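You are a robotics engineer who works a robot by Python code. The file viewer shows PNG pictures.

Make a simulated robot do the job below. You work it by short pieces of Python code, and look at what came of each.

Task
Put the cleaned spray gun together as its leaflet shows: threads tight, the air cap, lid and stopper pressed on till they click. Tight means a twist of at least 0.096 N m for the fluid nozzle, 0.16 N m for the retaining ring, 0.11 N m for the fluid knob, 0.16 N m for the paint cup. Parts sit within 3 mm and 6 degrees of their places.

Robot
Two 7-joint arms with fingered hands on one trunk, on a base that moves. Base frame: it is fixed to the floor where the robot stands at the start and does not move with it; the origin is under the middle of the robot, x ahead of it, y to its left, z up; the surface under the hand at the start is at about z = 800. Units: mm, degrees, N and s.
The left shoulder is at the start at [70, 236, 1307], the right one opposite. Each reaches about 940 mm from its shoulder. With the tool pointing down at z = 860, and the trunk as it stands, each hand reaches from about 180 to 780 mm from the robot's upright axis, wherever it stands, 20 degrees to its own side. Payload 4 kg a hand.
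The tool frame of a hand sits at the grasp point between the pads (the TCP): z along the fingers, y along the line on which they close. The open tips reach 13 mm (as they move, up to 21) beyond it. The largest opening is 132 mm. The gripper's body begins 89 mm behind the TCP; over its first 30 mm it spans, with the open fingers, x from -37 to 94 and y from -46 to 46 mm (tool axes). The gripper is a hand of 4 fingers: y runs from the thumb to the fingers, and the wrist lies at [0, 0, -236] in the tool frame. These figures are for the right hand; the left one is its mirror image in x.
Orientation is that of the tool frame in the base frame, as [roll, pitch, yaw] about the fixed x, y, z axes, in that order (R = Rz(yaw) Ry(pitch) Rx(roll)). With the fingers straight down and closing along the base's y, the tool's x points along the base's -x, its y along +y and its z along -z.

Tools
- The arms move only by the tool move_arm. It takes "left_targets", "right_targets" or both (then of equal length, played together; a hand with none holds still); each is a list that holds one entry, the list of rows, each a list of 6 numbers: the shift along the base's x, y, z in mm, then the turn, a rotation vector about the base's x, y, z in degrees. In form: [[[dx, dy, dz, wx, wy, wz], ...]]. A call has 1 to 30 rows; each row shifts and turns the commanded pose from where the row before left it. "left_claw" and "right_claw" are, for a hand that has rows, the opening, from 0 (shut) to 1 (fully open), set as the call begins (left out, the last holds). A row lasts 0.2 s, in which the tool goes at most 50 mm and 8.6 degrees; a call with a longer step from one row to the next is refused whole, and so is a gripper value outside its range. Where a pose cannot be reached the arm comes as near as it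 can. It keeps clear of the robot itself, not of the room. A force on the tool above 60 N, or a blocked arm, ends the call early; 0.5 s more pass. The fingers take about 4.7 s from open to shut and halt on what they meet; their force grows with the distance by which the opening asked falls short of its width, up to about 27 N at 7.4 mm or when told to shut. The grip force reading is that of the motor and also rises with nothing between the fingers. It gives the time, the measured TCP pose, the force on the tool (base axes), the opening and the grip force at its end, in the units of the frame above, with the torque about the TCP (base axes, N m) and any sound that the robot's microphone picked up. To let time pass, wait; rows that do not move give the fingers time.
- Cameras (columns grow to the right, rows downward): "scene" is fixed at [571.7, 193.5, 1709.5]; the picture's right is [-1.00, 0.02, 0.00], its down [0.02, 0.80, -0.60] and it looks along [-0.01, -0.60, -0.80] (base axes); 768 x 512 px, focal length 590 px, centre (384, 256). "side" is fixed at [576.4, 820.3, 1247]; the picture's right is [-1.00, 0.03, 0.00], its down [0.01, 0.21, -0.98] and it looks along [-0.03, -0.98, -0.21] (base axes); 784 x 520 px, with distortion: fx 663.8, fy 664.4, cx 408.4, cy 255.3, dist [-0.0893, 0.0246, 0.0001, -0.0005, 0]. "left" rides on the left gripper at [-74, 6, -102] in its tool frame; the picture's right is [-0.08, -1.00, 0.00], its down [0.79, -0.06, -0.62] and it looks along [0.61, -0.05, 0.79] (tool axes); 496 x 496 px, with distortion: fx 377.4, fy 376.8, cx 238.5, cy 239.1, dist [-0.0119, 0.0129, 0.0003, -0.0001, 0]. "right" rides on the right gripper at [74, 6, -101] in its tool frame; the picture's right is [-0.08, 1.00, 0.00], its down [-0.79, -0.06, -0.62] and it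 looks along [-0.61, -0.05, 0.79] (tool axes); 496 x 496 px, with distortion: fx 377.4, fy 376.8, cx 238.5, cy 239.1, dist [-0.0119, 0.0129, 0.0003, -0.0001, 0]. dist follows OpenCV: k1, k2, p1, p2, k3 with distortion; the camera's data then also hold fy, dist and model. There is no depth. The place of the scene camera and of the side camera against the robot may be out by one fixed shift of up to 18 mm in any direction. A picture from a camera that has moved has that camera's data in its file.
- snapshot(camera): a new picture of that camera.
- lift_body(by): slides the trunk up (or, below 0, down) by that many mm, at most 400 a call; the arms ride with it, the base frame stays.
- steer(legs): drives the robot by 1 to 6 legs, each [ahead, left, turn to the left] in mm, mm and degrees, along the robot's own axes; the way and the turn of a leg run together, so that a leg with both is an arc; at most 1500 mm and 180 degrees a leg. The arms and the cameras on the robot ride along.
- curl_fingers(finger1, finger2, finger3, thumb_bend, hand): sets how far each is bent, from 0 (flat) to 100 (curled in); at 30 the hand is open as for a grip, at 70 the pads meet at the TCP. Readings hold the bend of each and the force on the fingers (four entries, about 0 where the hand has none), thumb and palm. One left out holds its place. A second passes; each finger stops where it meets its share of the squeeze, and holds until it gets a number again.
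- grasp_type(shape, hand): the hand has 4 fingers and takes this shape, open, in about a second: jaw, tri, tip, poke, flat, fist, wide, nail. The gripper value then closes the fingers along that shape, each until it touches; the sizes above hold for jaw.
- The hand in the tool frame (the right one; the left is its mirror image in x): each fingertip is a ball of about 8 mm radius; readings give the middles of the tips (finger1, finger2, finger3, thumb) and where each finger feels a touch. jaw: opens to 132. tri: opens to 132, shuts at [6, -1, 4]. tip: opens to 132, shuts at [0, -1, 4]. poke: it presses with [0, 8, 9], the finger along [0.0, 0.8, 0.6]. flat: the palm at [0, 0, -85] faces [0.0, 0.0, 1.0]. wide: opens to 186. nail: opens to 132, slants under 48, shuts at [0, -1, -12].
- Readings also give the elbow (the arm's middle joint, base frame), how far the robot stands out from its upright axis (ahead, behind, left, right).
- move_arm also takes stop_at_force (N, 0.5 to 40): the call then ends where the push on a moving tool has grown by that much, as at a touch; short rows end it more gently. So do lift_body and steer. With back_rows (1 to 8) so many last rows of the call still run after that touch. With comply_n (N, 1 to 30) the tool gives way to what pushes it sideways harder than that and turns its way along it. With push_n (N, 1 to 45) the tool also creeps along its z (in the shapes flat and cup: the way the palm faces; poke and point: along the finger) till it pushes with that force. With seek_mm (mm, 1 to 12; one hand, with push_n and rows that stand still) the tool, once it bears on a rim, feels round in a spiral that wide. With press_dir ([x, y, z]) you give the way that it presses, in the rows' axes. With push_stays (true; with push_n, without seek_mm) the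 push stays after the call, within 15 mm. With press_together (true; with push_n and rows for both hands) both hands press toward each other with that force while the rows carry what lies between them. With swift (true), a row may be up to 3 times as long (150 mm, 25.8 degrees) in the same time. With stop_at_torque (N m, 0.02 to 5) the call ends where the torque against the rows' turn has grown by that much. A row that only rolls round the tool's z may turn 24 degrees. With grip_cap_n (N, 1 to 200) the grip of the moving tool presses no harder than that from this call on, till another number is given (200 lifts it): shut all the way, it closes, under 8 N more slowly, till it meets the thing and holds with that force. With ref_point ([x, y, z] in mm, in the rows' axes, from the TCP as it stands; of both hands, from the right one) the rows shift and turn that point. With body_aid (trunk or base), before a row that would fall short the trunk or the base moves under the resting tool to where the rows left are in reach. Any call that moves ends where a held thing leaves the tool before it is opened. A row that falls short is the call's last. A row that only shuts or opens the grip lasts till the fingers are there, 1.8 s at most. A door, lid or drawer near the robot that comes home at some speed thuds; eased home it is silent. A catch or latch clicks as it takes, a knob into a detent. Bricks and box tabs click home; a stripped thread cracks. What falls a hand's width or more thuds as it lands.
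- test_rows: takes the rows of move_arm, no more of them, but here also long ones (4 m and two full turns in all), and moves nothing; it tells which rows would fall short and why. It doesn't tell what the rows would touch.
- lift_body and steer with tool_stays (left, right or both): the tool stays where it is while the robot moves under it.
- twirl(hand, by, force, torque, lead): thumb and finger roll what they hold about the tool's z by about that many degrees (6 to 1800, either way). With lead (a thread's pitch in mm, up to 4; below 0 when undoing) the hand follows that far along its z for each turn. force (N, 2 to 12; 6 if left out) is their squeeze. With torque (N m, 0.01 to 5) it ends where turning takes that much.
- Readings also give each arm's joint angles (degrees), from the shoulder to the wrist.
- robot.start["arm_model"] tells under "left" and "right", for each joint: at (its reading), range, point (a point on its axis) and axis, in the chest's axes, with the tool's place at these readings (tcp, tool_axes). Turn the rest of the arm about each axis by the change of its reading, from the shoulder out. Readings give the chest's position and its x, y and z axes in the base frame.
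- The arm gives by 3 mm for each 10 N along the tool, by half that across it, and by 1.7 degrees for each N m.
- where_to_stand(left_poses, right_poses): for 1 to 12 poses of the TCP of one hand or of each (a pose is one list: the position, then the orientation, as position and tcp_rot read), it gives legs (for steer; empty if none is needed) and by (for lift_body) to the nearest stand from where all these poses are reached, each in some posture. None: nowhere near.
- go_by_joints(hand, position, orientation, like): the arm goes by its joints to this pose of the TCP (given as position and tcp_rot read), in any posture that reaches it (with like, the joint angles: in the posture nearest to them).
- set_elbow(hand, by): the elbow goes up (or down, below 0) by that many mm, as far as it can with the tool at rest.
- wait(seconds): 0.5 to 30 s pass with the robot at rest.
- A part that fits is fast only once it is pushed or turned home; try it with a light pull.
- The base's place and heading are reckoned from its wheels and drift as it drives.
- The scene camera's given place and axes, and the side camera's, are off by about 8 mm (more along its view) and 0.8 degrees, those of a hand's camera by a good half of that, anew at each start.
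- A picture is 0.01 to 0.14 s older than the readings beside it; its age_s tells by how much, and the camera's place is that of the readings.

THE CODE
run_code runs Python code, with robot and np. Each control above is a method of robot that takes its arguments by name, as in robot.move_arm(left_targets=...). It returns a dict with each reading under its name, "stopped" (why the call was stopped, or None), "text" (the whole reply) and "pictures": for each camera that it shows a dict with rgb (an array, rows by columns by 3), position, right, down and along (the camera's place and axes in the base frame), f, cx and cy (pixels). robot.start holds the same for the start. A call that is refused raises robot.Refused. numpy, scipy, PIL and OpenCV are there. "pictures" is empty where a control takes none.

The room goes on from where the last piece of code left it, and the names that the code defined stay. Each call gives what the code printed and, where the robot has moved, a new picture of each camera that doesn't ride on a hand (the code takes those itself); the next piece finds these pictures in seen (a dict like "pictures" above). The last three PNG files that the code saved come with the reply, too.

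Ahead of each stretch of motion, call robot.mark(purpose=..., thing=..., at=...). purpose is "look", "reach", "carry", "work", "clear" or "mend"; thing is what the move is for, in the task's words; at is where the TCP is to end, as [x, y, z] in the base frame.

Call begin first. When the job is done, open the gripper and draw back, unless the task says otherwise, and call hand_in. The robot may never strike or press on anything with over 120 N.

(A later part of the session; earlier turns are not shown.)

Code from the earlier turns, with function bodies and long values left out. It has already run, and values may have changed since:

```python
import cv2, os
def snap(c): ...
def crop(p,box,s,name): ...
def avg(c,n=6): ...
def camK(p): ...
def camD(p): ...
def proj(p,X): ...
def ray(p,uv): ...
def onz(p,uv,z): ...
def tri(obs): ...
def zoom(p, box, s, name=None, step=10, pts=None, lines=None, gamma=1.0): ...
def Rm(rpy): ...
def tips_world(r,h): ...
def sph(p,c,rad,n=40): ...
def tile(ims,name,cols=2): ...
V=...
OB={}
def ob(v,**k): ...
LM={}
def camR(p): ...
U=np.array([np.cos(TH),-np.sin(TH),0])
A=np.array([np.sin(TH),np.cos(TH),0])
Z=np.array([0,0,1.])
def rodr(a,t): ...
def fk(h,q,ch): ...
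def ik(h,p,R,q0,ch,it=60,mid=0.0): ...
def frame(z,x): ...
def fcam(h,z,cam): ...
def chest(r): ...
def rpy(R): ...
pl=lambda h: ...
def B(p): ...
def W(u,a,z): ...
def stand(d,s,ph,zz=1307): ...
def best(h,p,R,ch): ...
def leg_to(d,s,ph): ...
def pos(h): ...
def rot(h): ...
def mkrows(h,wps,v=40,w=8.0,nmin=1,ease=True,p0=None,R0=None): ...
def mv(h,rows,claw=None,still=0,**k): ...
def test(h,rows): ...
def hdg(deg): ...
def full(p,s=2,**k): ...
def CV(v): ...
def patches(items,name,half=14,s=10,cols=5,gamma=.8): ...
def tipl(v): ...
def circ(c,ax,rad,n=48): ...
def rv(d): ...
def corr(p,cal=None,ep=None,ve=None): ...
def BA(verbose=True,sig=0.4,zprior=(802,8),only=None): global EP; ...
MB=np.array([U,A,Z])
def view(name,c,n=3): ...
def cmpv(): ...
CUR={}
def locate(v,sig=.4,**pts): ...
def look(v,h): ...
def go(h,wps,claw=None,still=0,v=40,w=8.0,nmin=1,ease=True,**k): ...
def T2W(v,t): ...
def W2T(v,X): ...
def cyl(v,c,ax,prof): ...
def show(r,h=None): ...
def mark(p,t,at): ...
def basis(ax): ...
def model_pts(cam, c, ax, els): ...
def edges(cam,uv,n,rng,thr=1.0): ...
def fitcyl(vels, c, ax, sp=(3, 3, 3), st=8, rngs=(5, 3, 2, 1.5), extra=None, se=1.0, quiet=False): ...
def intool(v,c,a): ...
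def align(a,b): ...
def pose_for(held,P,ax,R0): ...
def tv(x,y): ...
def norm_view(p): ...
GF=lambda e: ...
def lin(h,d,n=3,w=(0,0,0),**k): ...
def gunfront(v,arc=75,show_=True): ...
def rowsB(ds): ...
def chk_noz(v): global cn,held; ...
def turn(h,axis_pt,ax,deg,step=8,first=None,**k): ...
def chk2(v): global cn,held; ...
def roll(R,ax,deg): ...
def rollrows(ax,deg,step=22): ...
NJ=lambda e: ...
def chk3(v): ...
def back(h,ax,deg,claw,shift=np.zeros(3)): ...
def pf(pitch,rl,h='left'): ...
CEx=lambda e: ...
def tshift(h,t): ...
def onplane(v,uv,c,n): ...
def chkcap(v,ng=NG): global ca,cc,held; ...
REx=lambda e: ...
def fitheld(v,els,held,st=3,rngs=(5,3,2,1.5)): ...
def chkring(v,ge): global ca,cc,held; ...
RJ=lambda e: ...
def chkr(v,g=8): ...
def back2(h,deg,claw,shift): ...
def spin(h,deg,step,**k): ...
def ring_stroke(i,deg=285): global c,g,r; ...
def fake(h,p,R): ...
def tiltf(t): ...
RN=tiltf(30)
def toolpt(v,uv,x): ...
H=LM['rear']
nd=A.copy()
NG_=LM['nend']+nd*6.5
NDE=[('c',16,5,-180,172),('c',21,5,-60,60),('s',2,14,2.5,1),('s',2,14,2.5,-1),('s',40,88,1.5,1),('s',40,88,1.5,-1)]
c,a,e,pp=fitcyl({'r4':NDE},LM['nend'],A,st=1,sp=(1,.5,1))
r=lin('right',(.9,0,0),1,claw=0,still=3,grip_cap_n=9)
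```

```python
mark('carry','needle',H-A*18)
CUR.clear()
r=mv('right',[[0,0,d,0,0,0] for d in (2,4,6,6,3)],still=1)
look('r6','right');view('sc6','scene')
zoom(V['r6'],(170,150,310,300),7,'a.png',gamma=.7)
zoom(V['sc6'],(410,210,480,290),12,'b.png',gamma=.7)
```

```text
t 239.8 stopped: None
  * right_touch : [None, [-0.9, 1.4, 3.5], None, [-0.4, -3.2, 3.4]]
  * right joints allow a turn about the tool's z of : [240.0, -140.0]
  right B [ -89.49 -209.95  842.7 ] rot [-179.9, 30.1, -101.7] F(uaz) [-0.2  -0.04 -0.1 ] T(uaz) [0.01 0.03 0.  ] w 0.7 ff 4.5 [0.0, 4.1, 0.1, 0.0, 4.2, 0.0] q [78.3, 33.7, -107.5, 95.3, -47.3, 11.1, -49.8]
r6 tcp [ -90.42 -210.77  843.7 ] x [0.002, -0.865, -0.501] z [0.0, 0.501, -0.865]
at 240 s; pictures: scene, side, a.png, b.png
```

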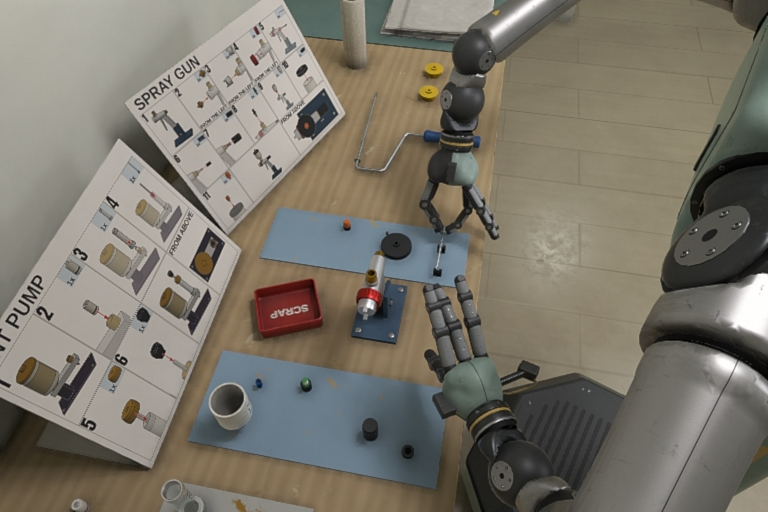

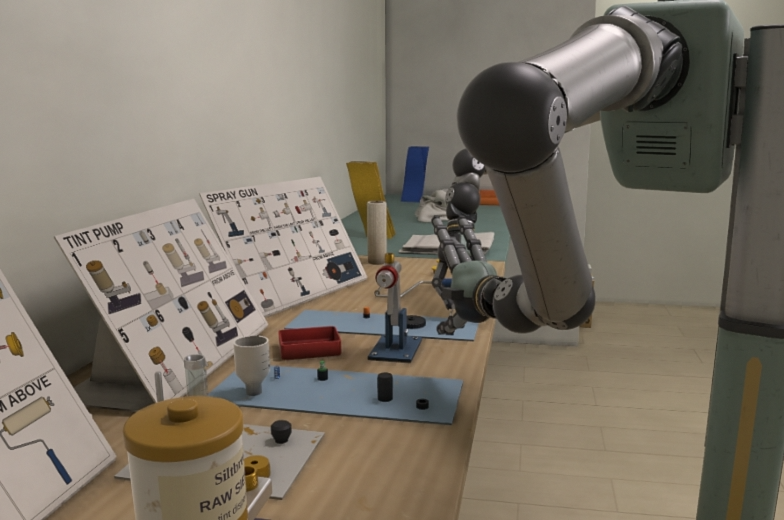

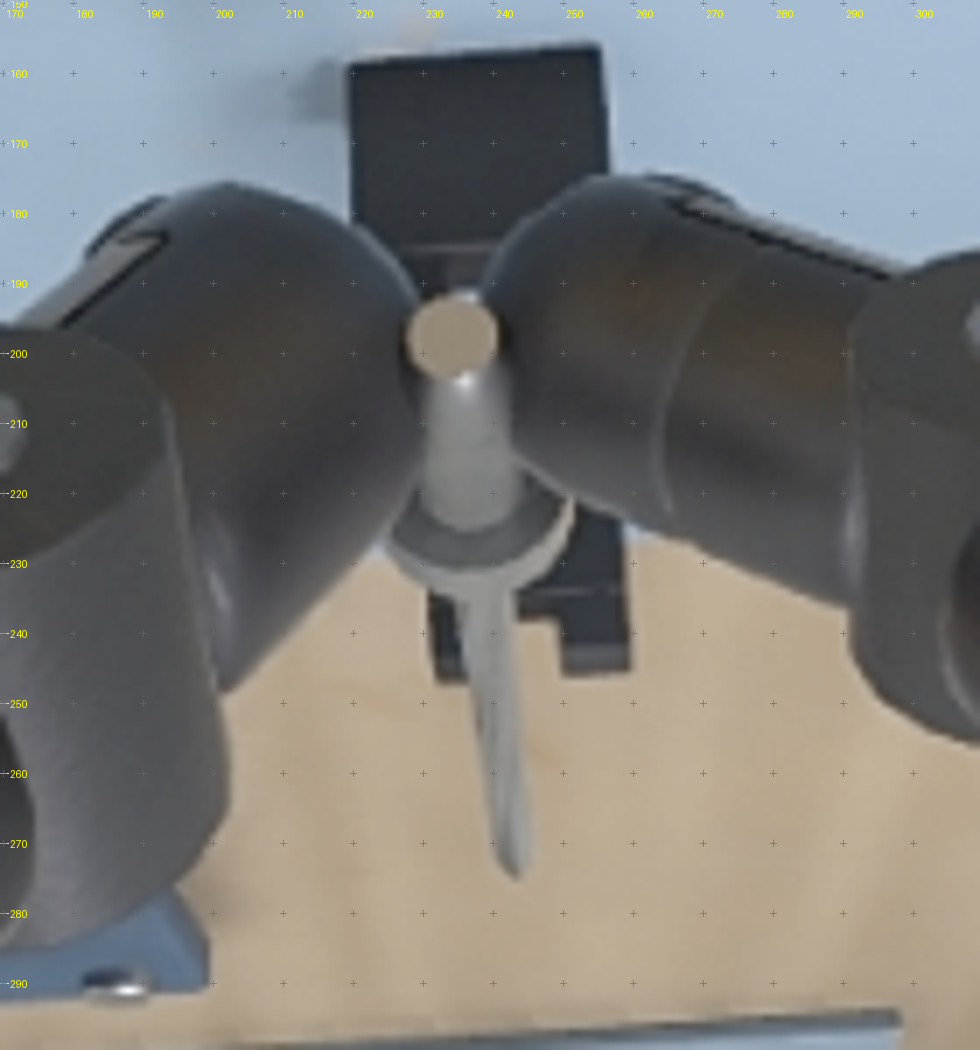

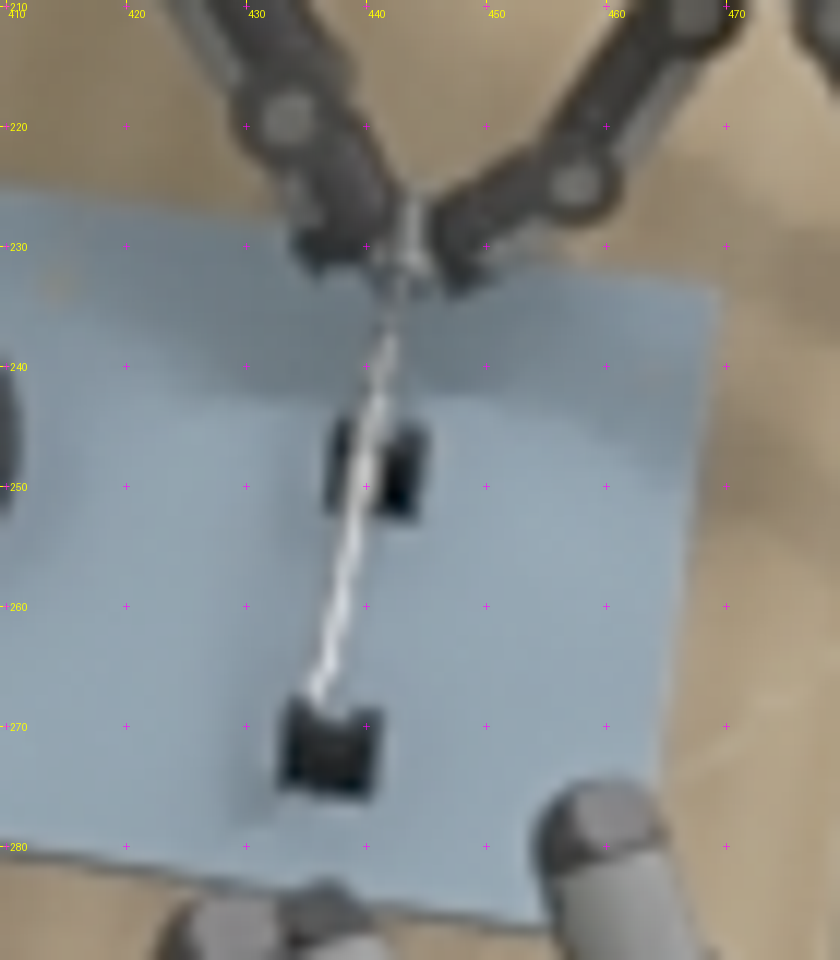

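```python
D_END=np.linalg.norm(LM['nend']-CV('r4')['position'])
def needle(v,uve,uvt):
    o,d=ray(CV(v),uve);E=o+d*D_END;o,d=ray(CV(v),uvt);b=d@(E-o);s=b+np.sqrt(b*b-(E-o)@(E-o)+99.6**2);T=o+d*s;a=(T-E)/99.6
    print('tip rel H',MB@(T-H),'dir deg(u,z)',np.degrees((MB@a)[[0,2]]));return T,a,(W2T(v,T),a@CV(v)['Rt'])
T,a,hn=needle('r6',(234.2,197.6),(243.3,275.6))
pe,Re=pose_for(hn,H-A*14,A,RN)
r=go('right',[(W(-60,-195,925),None),(pe-A*15,Re),(pe,Re)],v=22,still=2)
look('r7','right');look('l49','left')
tile([zoom(V['r7'],(180,170,300,320),6,pts=proj(CV('r7'),[H,T2W('r7',hn[0])]),gamma=.7),zoom(V['l49'],(150,0,270,150),6,pts=proj(CV('l49'),[H,T2W('r7',hn[0])]),gamma=.8)],'a.png')
```

```text
tip rel H [ -87.51  -74.57 -122.18] dir deg(u,z) [ 1.19 -2.06]
t 242.5 stopped: None
  * right_mean force : [-0.07, 0.34, -0.37]
  * right_touch : [None, [-0.6, 1.8, 3.7], None, [0.4, -2.3, 3.2]]
  * right joints allow a turn about the tool's z of : [230.0, -160.0]
  right B [  -0.19 -148.61  962.8 ] rot [-179.8, 31.9, -100.6] F(uaz) [-0.39 -0.08  0.9 ] T(uaz) [ 0.   -0.01 -0.02] w 0.0 ff 4.2 [0.1, 3.3, 0.1, 0.0, 3.4, 0.1] q [88.6, 21.0, -101.4, 84.7, -54.9, 22.4, -42.8]
   meanF(uaz) [-0.14  0.32 -0.37]
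r7 tcp [  -0.49 -149.46  961.73] x [0.018, -0.849, -0.529] z [-0.008, 0.529, -0.849]
l49 tcp [-103.94   76.31  961.23] x [0.838, 0.541, 0.071] z [0.546, -0.829, -0.124]
at 243 s; pictures: scene, side, a.png
```

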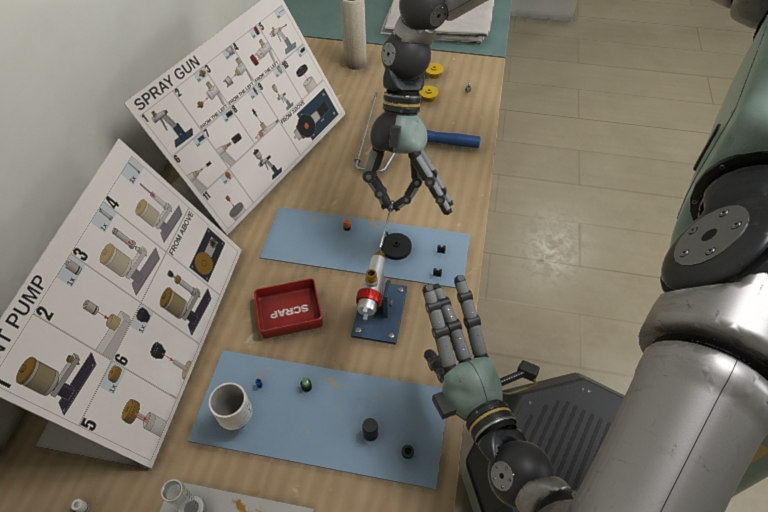

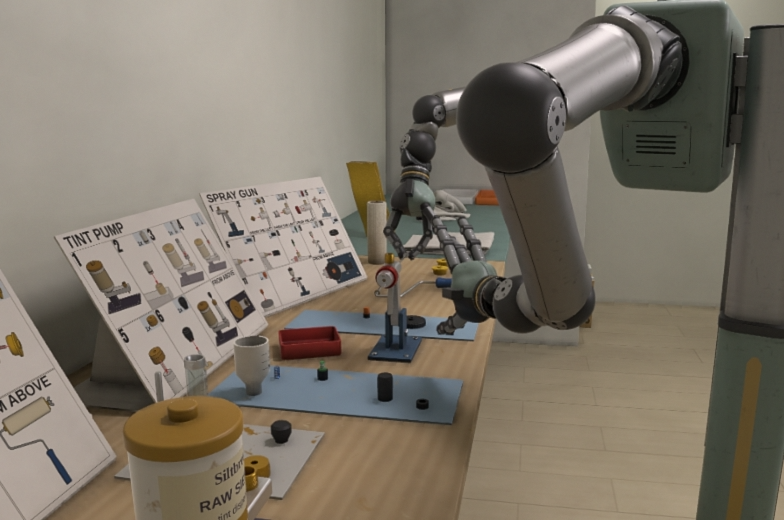

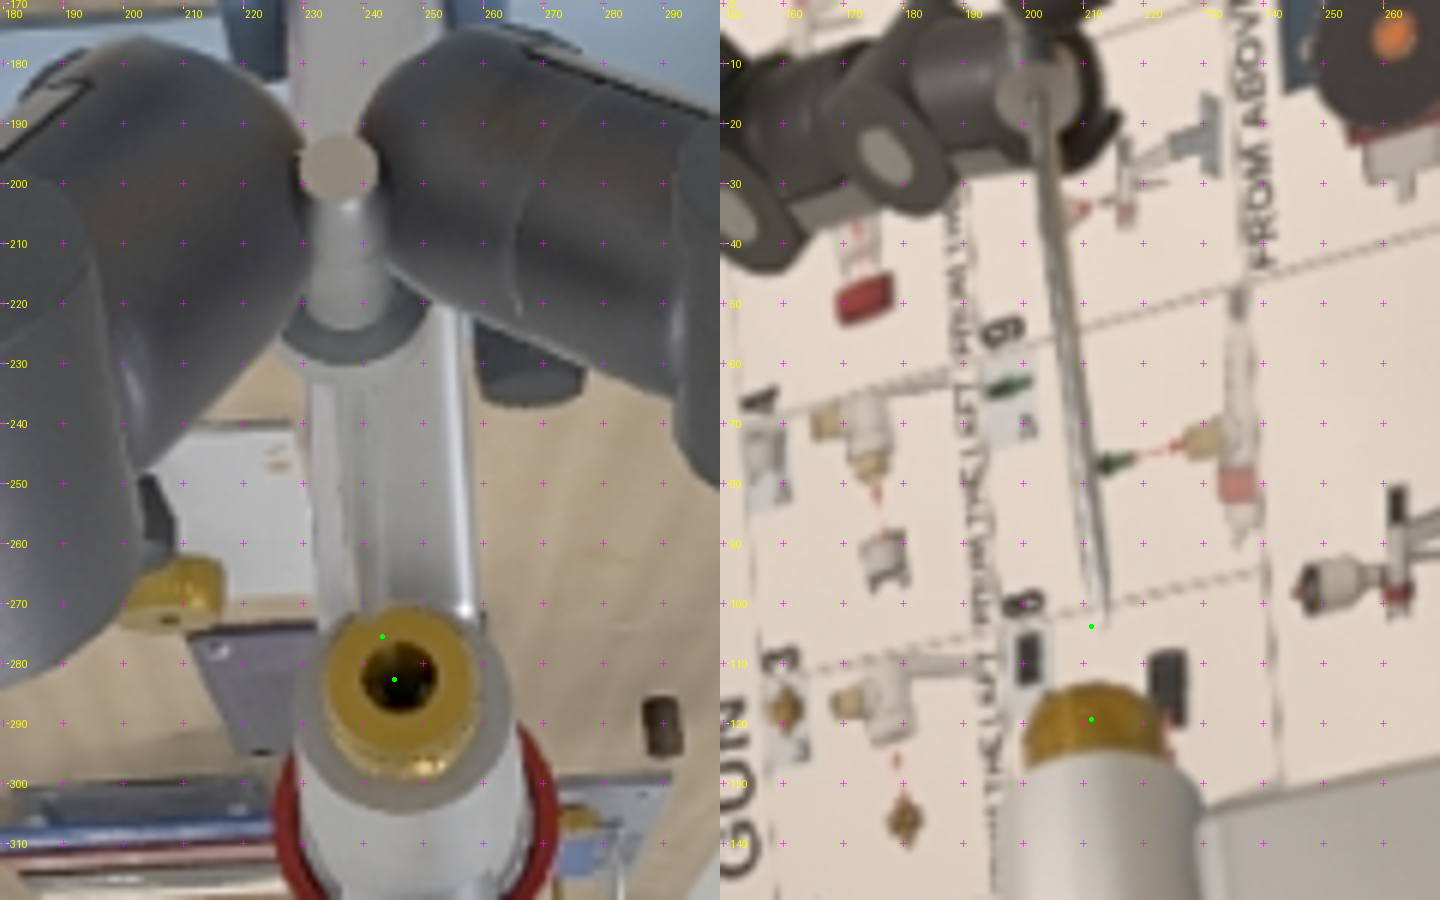

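```python
RB=[('c',0,7.3,-75,75),('s',1.5,6,7.8,1),('s',1.5,6,7.8,-1),('s',14,22,11,1),('s',14,22,11,-1)]
def locL(v):
    # same pose as l48 up to a small shift: measure the shift on the gun itself
    g=lambda p:cv2.cvtColor(p['rgb'],cv2.COLOR_RGB2GRAY).astype(np.float32)
    d={}
    for n,(u0,v0,u1,v1) in dict(inlet=(155,190,215,235),bolt_FR=(460,152,492,182),bolt_BR=(418,25,448,55),front=(185,215,262,298)).items():
        Wm=np.array([[1,0,u0],[0,1,v0]],np.float32)
        _,Wm=cv2.findTransformECC(g(V['l48'])[v0:v1,u0:u1],g(V[v]),Wm,cv2.MOTION_TRANSLATION,(3,60,1e-5),None,3)
        d[n]=proj(CV('l48'),LM[n])[0]+Wm[:,2]-[u0,v0]
    locate(v,**d)
    for n in d: OB[n].pop(v)
locL('l49');locate('r7',rear=(246,282.3))
def stretch(p,box):
    q=p['rgb'].astype(float);s=q[box[1]:box[3],box[0]:box[2]];lo,hi=np.percentile(s,[12,92]);return np.clip((q-lo)/(hi-lo)*255,0,255).astype(np.uint8)
b1=(222,228,268,292);b2=(190,68,236,132)
tile([zoom(stretch(V['r7'],(232,232,252,270)),b1,15,step=5),zoom(V['l49'],b2,15,step=5,pts=proj(CV('l49'),[H-A*k for k in range(0,50,7)]))],'a.png')
```

```text
res {'bolt_FR': [-0.0, 0.2], 'bolt_BR': [0.0, -0.1], 'front': [-0.1, -0.1], 'inlet': [0.1, -0.1]} ve [-0.07 -0.43 -0.1 ] [ 0.02 -0.   -0.03]
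l49 tcp [-104.01   75.88  961.14] x [0.838, 0.541, 0.071] z [0.546, -0.829, -0.124]
res {'rear': [-0.1, 0.0]} ve [0.38 0.05 0.2 ] [ 0.   -0.   -0.01]
r7 tcp [  -0.11 -149.41  961.93] x [0.018, -0.849, -0.529] z [-0.008, 0.529, -0.849]
at 243 s; pictures: a.png
```

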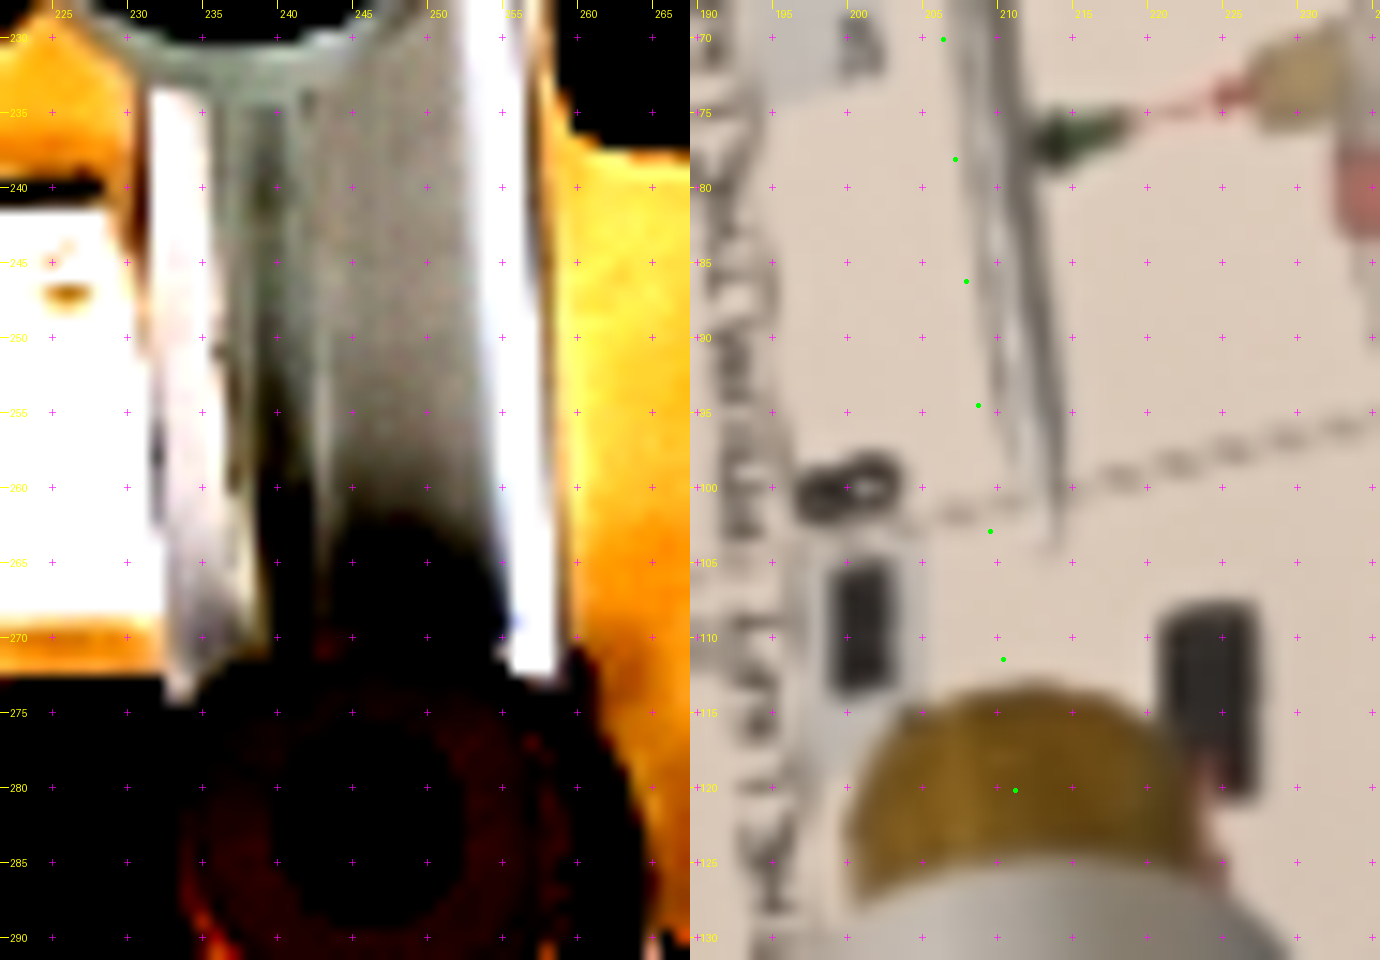

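```python
T,a,hn=needle('r7',(235.8,197.4),(242.8,271.5))
X=tri([(CV('r7'),(242.8,271.5)),(CV('l49'),(213.3,104.5))]);print(MB@(X[0]-H),X[1])
p1,Re=pose_for(hn,H-A*8+Z*.1,A,CV('r7')['Rt'])
p0,R0=CUR.pop('right')
rows=mkrows('right',[(p1,Re)],v=2,ease=False,p0=p0,R0=R0)+rowsB([(0,2.5,0)]*8)
print(np.array(rows)[0,:3]@MB.T,np.array(rows)[0,3:]@MB.T,len(rows))
r=mv('right',rows,stop_at_force=2)
def two(vr,vl):
    look(vr,'right');look(vl,'left');locL(vl)
    tile([zoom(V[vr],(180,170,300,320),6,pts=proj(CV(vr),[H]),gamma=.7),zoom(V[vl],(150,0,270,150),6,pts=proj(CV(vl),[H-A*k for k in range(0,80,10)]),gamma=.8)],'a.png')
two('r8','l50')
```

```text
tip rel H [  1.26 -13.08  -3.23] dir deg(u,z) [ 0.56 -1.55]
[  1.32 -13.76  -2.79] [[-0.1, 0.5], [0.3, -0.2]]
[-0.11  1.66  0.24] [0.52 0.   0.19] 11
t 245.2 stopped: None
  * right_touch : [None, [-0.9, 2.4, 4.2], None, [0.1, -3.1, 3.1]]
  * right joints allow a turn about the tool's z of : [230.0, -160.0]
  right B [  -1.25 -123.59  963.5 ] rot [179.8, 33.2, -100.3] F(uaz) [-0.18 -0.14 -0.2 ] T(uaz) [ 0.03 -0.    0.02] w 0.0 ff 3.8 [0.1, 3.4, 0.1, 0.0, 3.5, 0.1] q [87.6, 18.9, -100.4, 84.2, -54.4, 22.4, -41.5]
r8 tcp [  -1.21 -124.6   963.64] x [0.021, -0.836, -0.548] z [-0.018, 0.548, -0.837]
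l50 tcp [-103.94   76.56  961.29] x [0.838, 0.541, 0.071] z [0.546, -0.829, -0.123]
res {'bolt_FR': [-0.0, 0.2], 'bolt_BR': [-0.0, -0.1], 'front': [-0.1, -0.1], 'inlet': [0.1, -0.1]} ve [-0.02 -0.49 -0.13] [ 0.02 -0.   -0.02]
l50 tcp [-103.96   76.07  961.16] x [0.838, 0.541, 0.071] z [0.546, -0.829, -0.124]
at 245 s; pictures: scene, side, a.png
```

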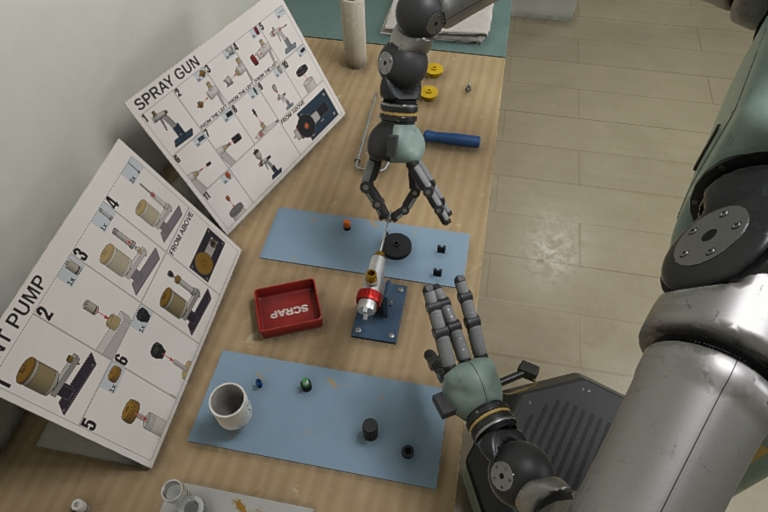

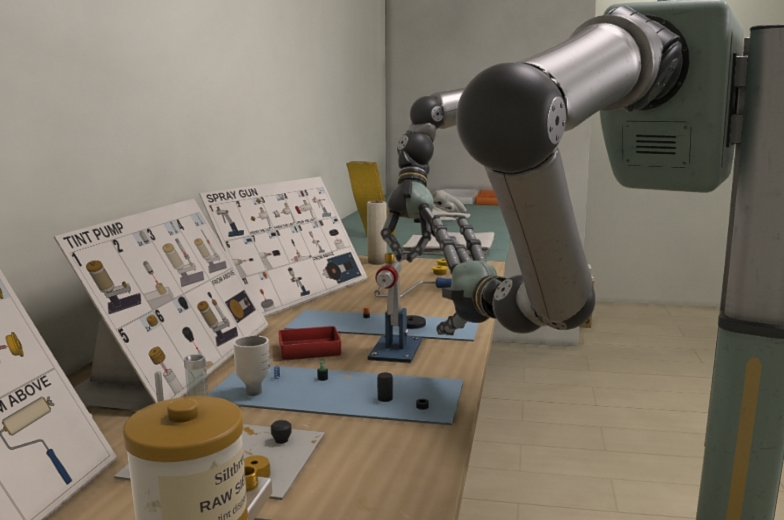

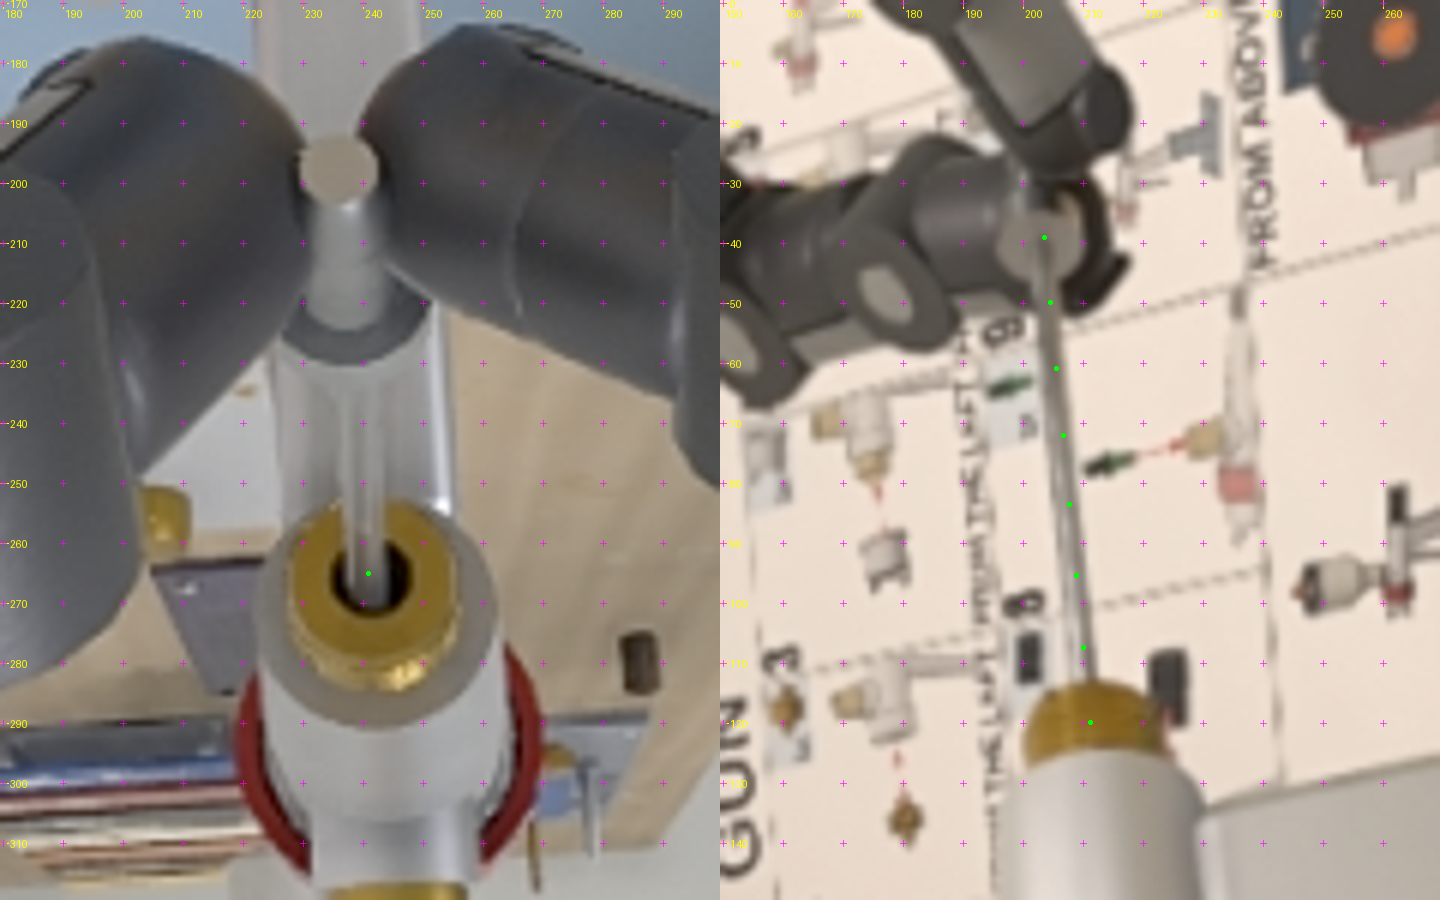

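```python
CUR.clear()
r=mv('right',rowsB([(-.15,3,-.35),(-.1,4,-.35)]+[(0,4.8,0)]*11+[(0,1.5,0)]*9),stop_at_force=2.5)
two('r9','l51')
```

```text
t 250.0 stopped: stopped in row 22 (right hand): the force on the tool changed by as much as was asked; the commanded pose now lies on the row's line, as far along as the tool got
  * right_touch : [None, [-0.4, 2.9, 3.5], None, [-0.8, -2.4, 1.9]]
  * right joints allow a turn about the tool's z of : [220.0, -170.0]
  * stopped in row 22 (right hand) : the force on the tool changed by as much as was asked; the commanded pose now lies on the row's line, as far along as the tool got
  right B [ -1.93 -55.07 961.1 ] rot [179.8, 33.3, -100.3] F(uaz) [-0.01 -1.43 -0.8 ] T(uaz) [-0.03 -0.05  0.  ] w 1.0 ff 5.2 [0.0, 5.1, 0.1, 0.0, 5.3, 0.0] q [86.0, 11.3, -98.7, 82.8, -53.8, 18.3, -36.3]
r9 tcp [ -1.7  -55.19 961.43] x [0.021, -0.835, -0.549] z [-0.018, 0.549, -0.836]
l51 tcp [-103.89   76.58  961.29] x [0.838, 0.541, 0.071] z [0.546, -0.829, -0.124]
res {'bolt_FR': [0.1, 0.2], 'bolt_BR': [-0.0, -0.0], 'front': [-0.1, -0.2], 'inlet': [0.1, -0.1]} ve [-0.08 -0.47 -0.12] [ 0.03 -0.01 -0.01]
l51 tcp [-103.97   76.11  961.17] x [0.838, 0.541, 0.072] z [0.546, -0.829, -0.124]
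at 250 s; pictures: scene, side, a.png
```

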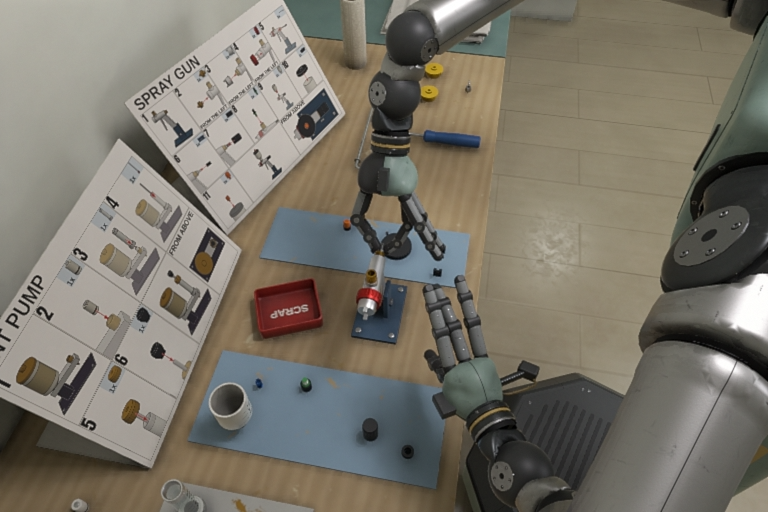

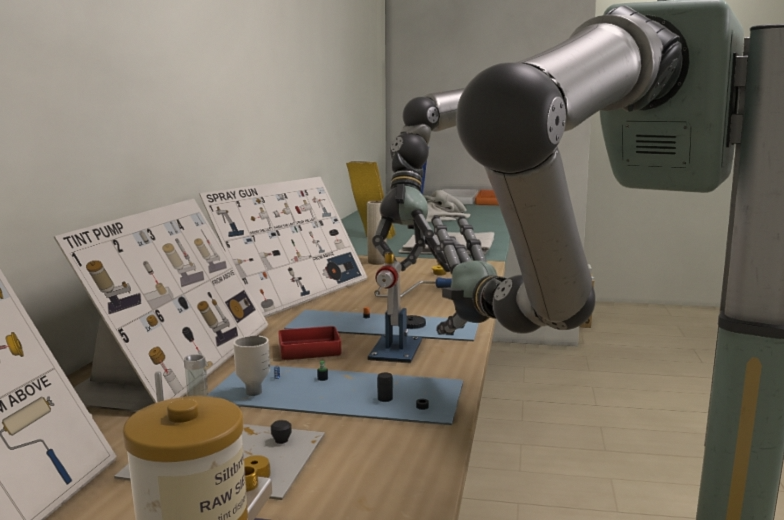

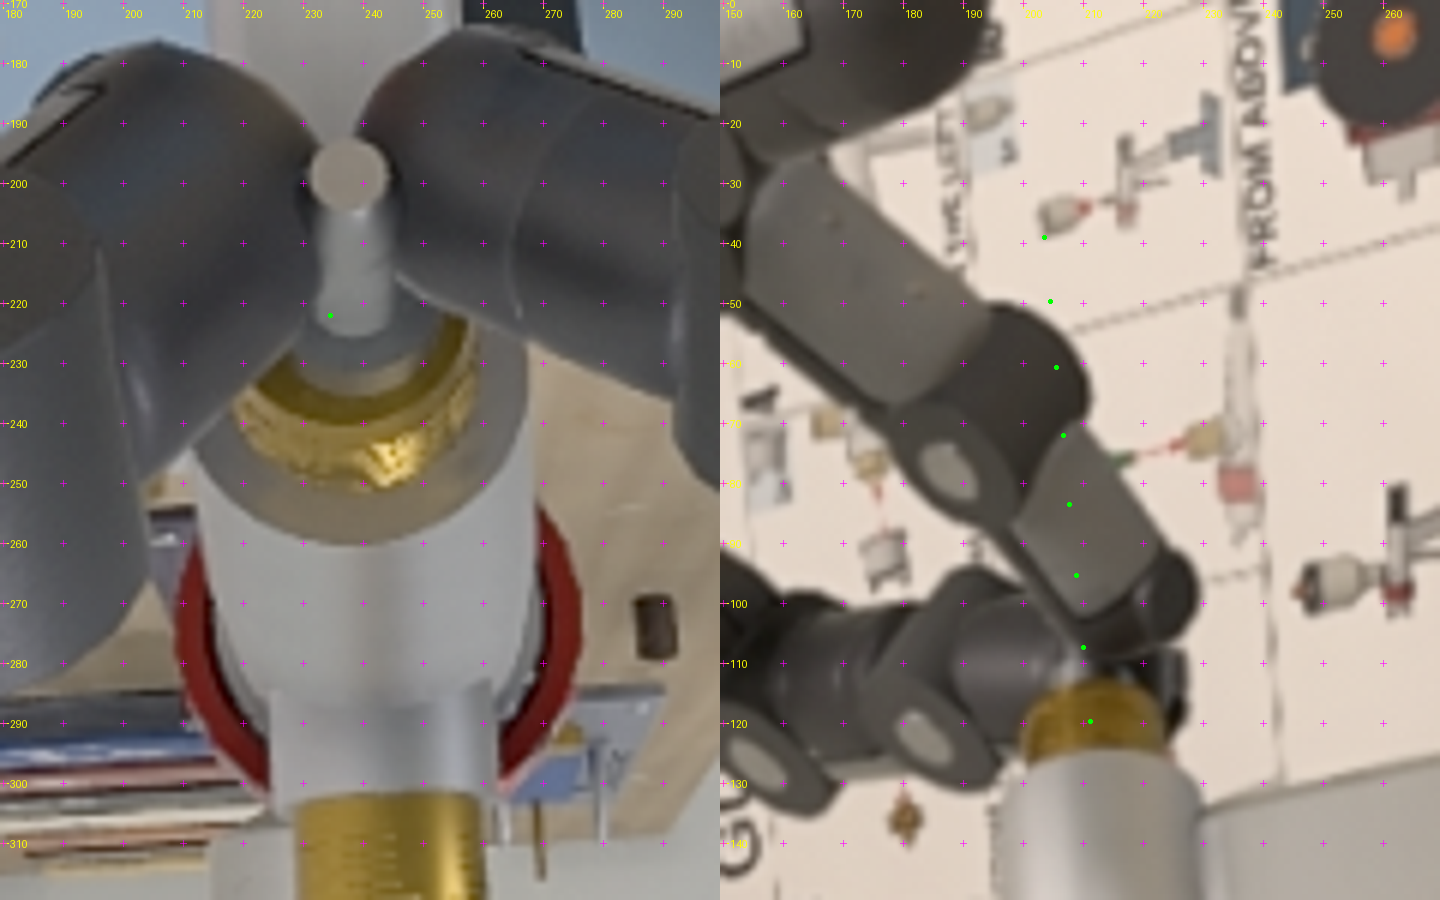

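```python
p=pos('right');pe=W(5,-105,1035)
mark('clear','needle',pe);CUR.clear()
r=mv('right',[[0]*6]+mkrows('right',[(p-A*12+Z*18,None),(pe,None)],v=20),claw=22/132)
look('r10','right');look('l52','left');locL('l52')
ND=[(0,2.5),(16,2.5),(16,5),(21,5)]
tile([zoom(V['r10'],(190,70,290,190),7,lines=cyl('r10',H-A*21,A,ND),gamma=.7),zoom(V['l52'],(180,75,240,145),12,lines=cyl('l52',H-A*21,A,ND),gamma=.8)],'a.png')
def bestm(h,p,R,ch):
    out=[]
    for q0 in ([90,25,-115,70,-60,10,60],[20,55,-50,75,0,70,30]):
        q,e,mg,ps=ik(h,np.array(p,float),R,q0,ch,30,1); out.append(mg if e<1 else -e)
    return max(out)
PR={'spr':(W(165,149,822),-Z,-U),'knob':(W(-30,193,835),-Z,-U),'cup':(W(179,212,880),-Z,-U),'rear':(H-A*20,A,-U),'rear2':(H-A*90,A,-U),'lid':(W(-4,-174,815),-Z,-U),'stop':(W(100,-204,822),-Z,-U),'top':(W(0,23,1110),-Z,-U)}
for st in [(495,s,ph,1307) for ph in (12,22,32) for s in (50,100,150)]:
    ch=stand(*st);print(st,{n:round(bestm('right',p,fcam('right',z,c_),ch)) for n,(p,z,c_) in PR.items()})
```

```text
t 252.8 stopped: None
  * right joints allow a turn about the tool's z of : [220.0, -170.0]
  right B [   5.98 -103.99 1037.5 ] rot [179.8, 33.3, -100.3] F(uaz) [ 0.64 -1.09  0.6 ] T(uaz) [-0.01  0.03  0.  ] w 22.9 ff 0.0 [0.0, 0.1, 0.0, 0.0, 0.1, 0.0] q [93.1, 17.1, -95.3, 85.2, -59.7, 25.3, -36.9]
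r10 tcp [   6.6  -104.44 1037.41] x [0.022, -0.835, -0.549] z [-0.017, 0.549, -0.836]
l52 tcp [-103.93   76.52  961.29] x [0.838, 0.541, 0.071] z [0.546, -0.829, -0.123]
res {'bolt_FR': [-0.0, 0.2], 'bolt_BR': [-0.0, -0.1], 'front': [-0.1, -0.1], 'inlet': [0.1, -0.1]} ve [-0.05 -0.52 -0.13] [ 0.02 -0.   -0.02]
l52 tcp [-103.98   75.99  961.16] x [0.838, 0.541, 0.071] z [0.546, -0.829, -0.124]
(495, 50, 12, 1307) {'spr': -5, 'knob': 19, 'cup': -246, 'rear': 52, 'rear2': 47, 'lid': 22, 'stop': 22, 'top': 17}
(495, 100, 12, 1307) {'spr': 20, 'knob': 20, 'cup': -37, 'rear': 50, 'rear2': 40, 'lid': 22, 'stop': 22, 'top': 15}
(495, 150, 12, 1307) {'spr': 19, 'knob': 20, 'cup': 18, 'rear': 43, 'rear2': 32, 'lid': 23, 'stop': 22, 'top': 12}
(495, 50, 22, 1307) {'spr': 19, 'knob': 20, 'cup': 14, 'rear': 47, 'rear2': 44, 'lid': 23, 'stop': 22, 'top': 13}
(495, 100, 22, 1307) {'spr': 20, 'knob': 20, 'cup': 17, 'rear': 47, 'rear2': 35, 'lid': 25, 'stop': 23, 'top': 10}
(495, 150, 22, 1307) {'spr': 21, 'knob': 20, 'cup': 18, 'rear': 39, 'rear2': 30, 'lid': 27, 'stop': 24, 'top': 5}
(495, 50, 32, 1307) {'spr': 20, 'knob': 20, 'cup': 17, 'rear': 30, 'rear2': 14, 'lid': 27, 'stop': 25, 'top': 6}
(495, 100, 32, 1307) {'spr': 21, 'knob': 19, 'cup': 18, 'rear': 19, 'rear2': 9, 'lid': 29, 'stop': 26, 'top': 11}
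(495, 150, 32, 1307) {'spr': 21, 'knob': 19, 'cup': 18, 'rear': 10, 'rear2': 10, 'lid': 32, 'stop': 31, 'top': 9}
at 253 s; pictures: scene, side, a.png
```

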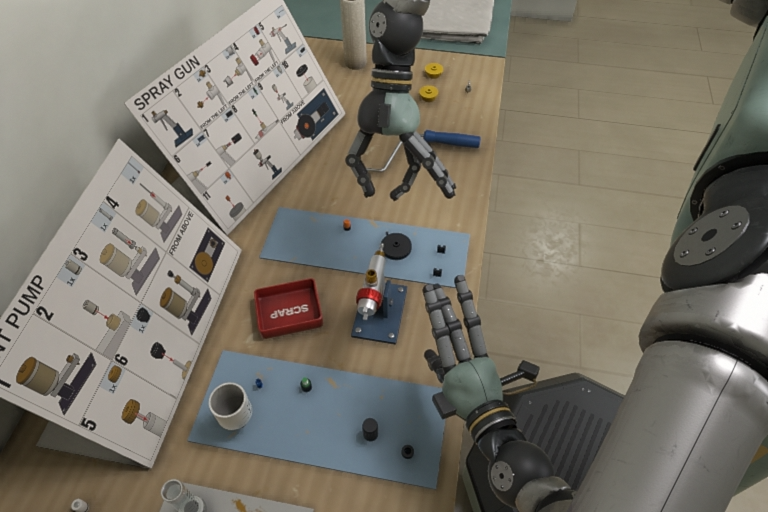

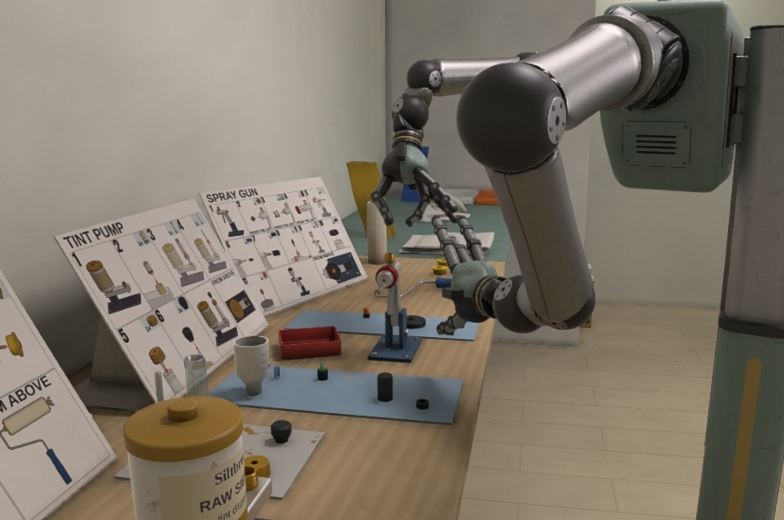

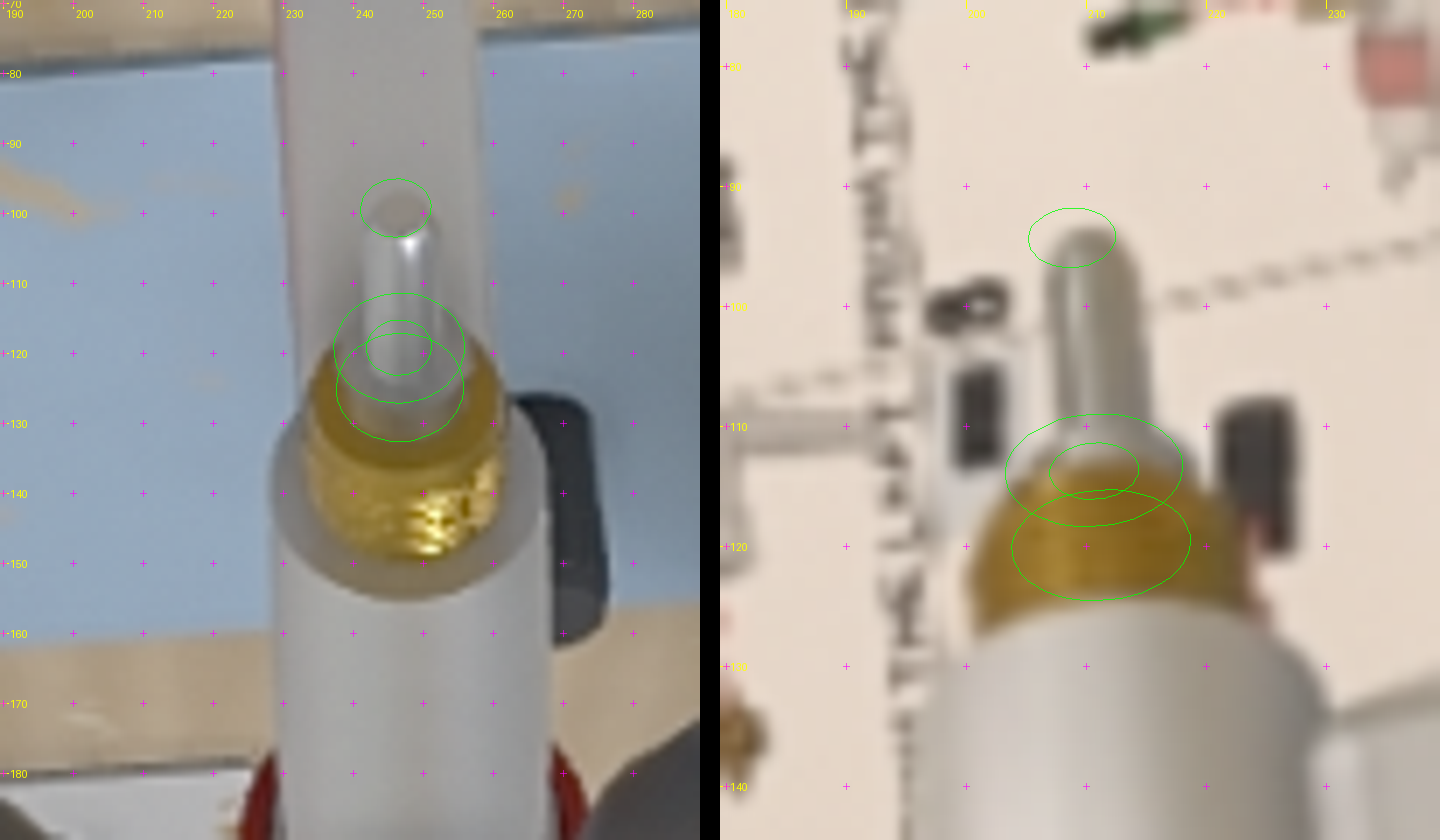

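```python
leg=leg_to(495,105,20);print(leg)
mark('reach','spring',LM['spr_top'])
CUR.clear()
r=show(robot.steer(legs=[leg],tool_stays='right'));print(r['robot x, y, heading'],B(r['chest position']))
view('r11','right');view('l53','left')
full(V['r11'],2.5,name='a.png',pts=proj(CV('r11'),[LM[n] for n in LM]),gamma=.8)
full(V['l53'],2,name='b.png',pts=proj(CV('l53'),[LM[n] for n in LM]),gamma=.8)
```

```text
[17.302458056255908, 119.67706620078039, 40.150000000000006]
t 259.1 stopped: None
  left B [-241.44  433.36  960.6 ] rot [97.1, -4.3, 61.2] F(uaz) [0.15 0.24 0.7 ] T(uaz) [ 0.01  0.   -0.03] w 131.9 ff 0.1 [0.1, 0.0, 0.0, 0.0, 0.0, 0.0] q [31.5, 81.6, -119.1, 128.6, 59.3, 14.8, 34.6]
  right B [   4.66 -103.55 1037.  ] rot [180.0, 33.6, -99.9] F(uaz) [ 0.  0. -1.] T(uaz) [ 0.    0.   -0.01] w 22.9 ff 0.1 [0.0, 0.0, 0.0, 0.1, 0.0, 0.1] q [90.9, 97.5, -91.3, 120.4, -66.1, 24.3, -43.8]
[119.3, -129.7, 8.4] [-492.45  103.99 1307.  ]
at 259 s; pictures: scene, side, a.png, b.png
```

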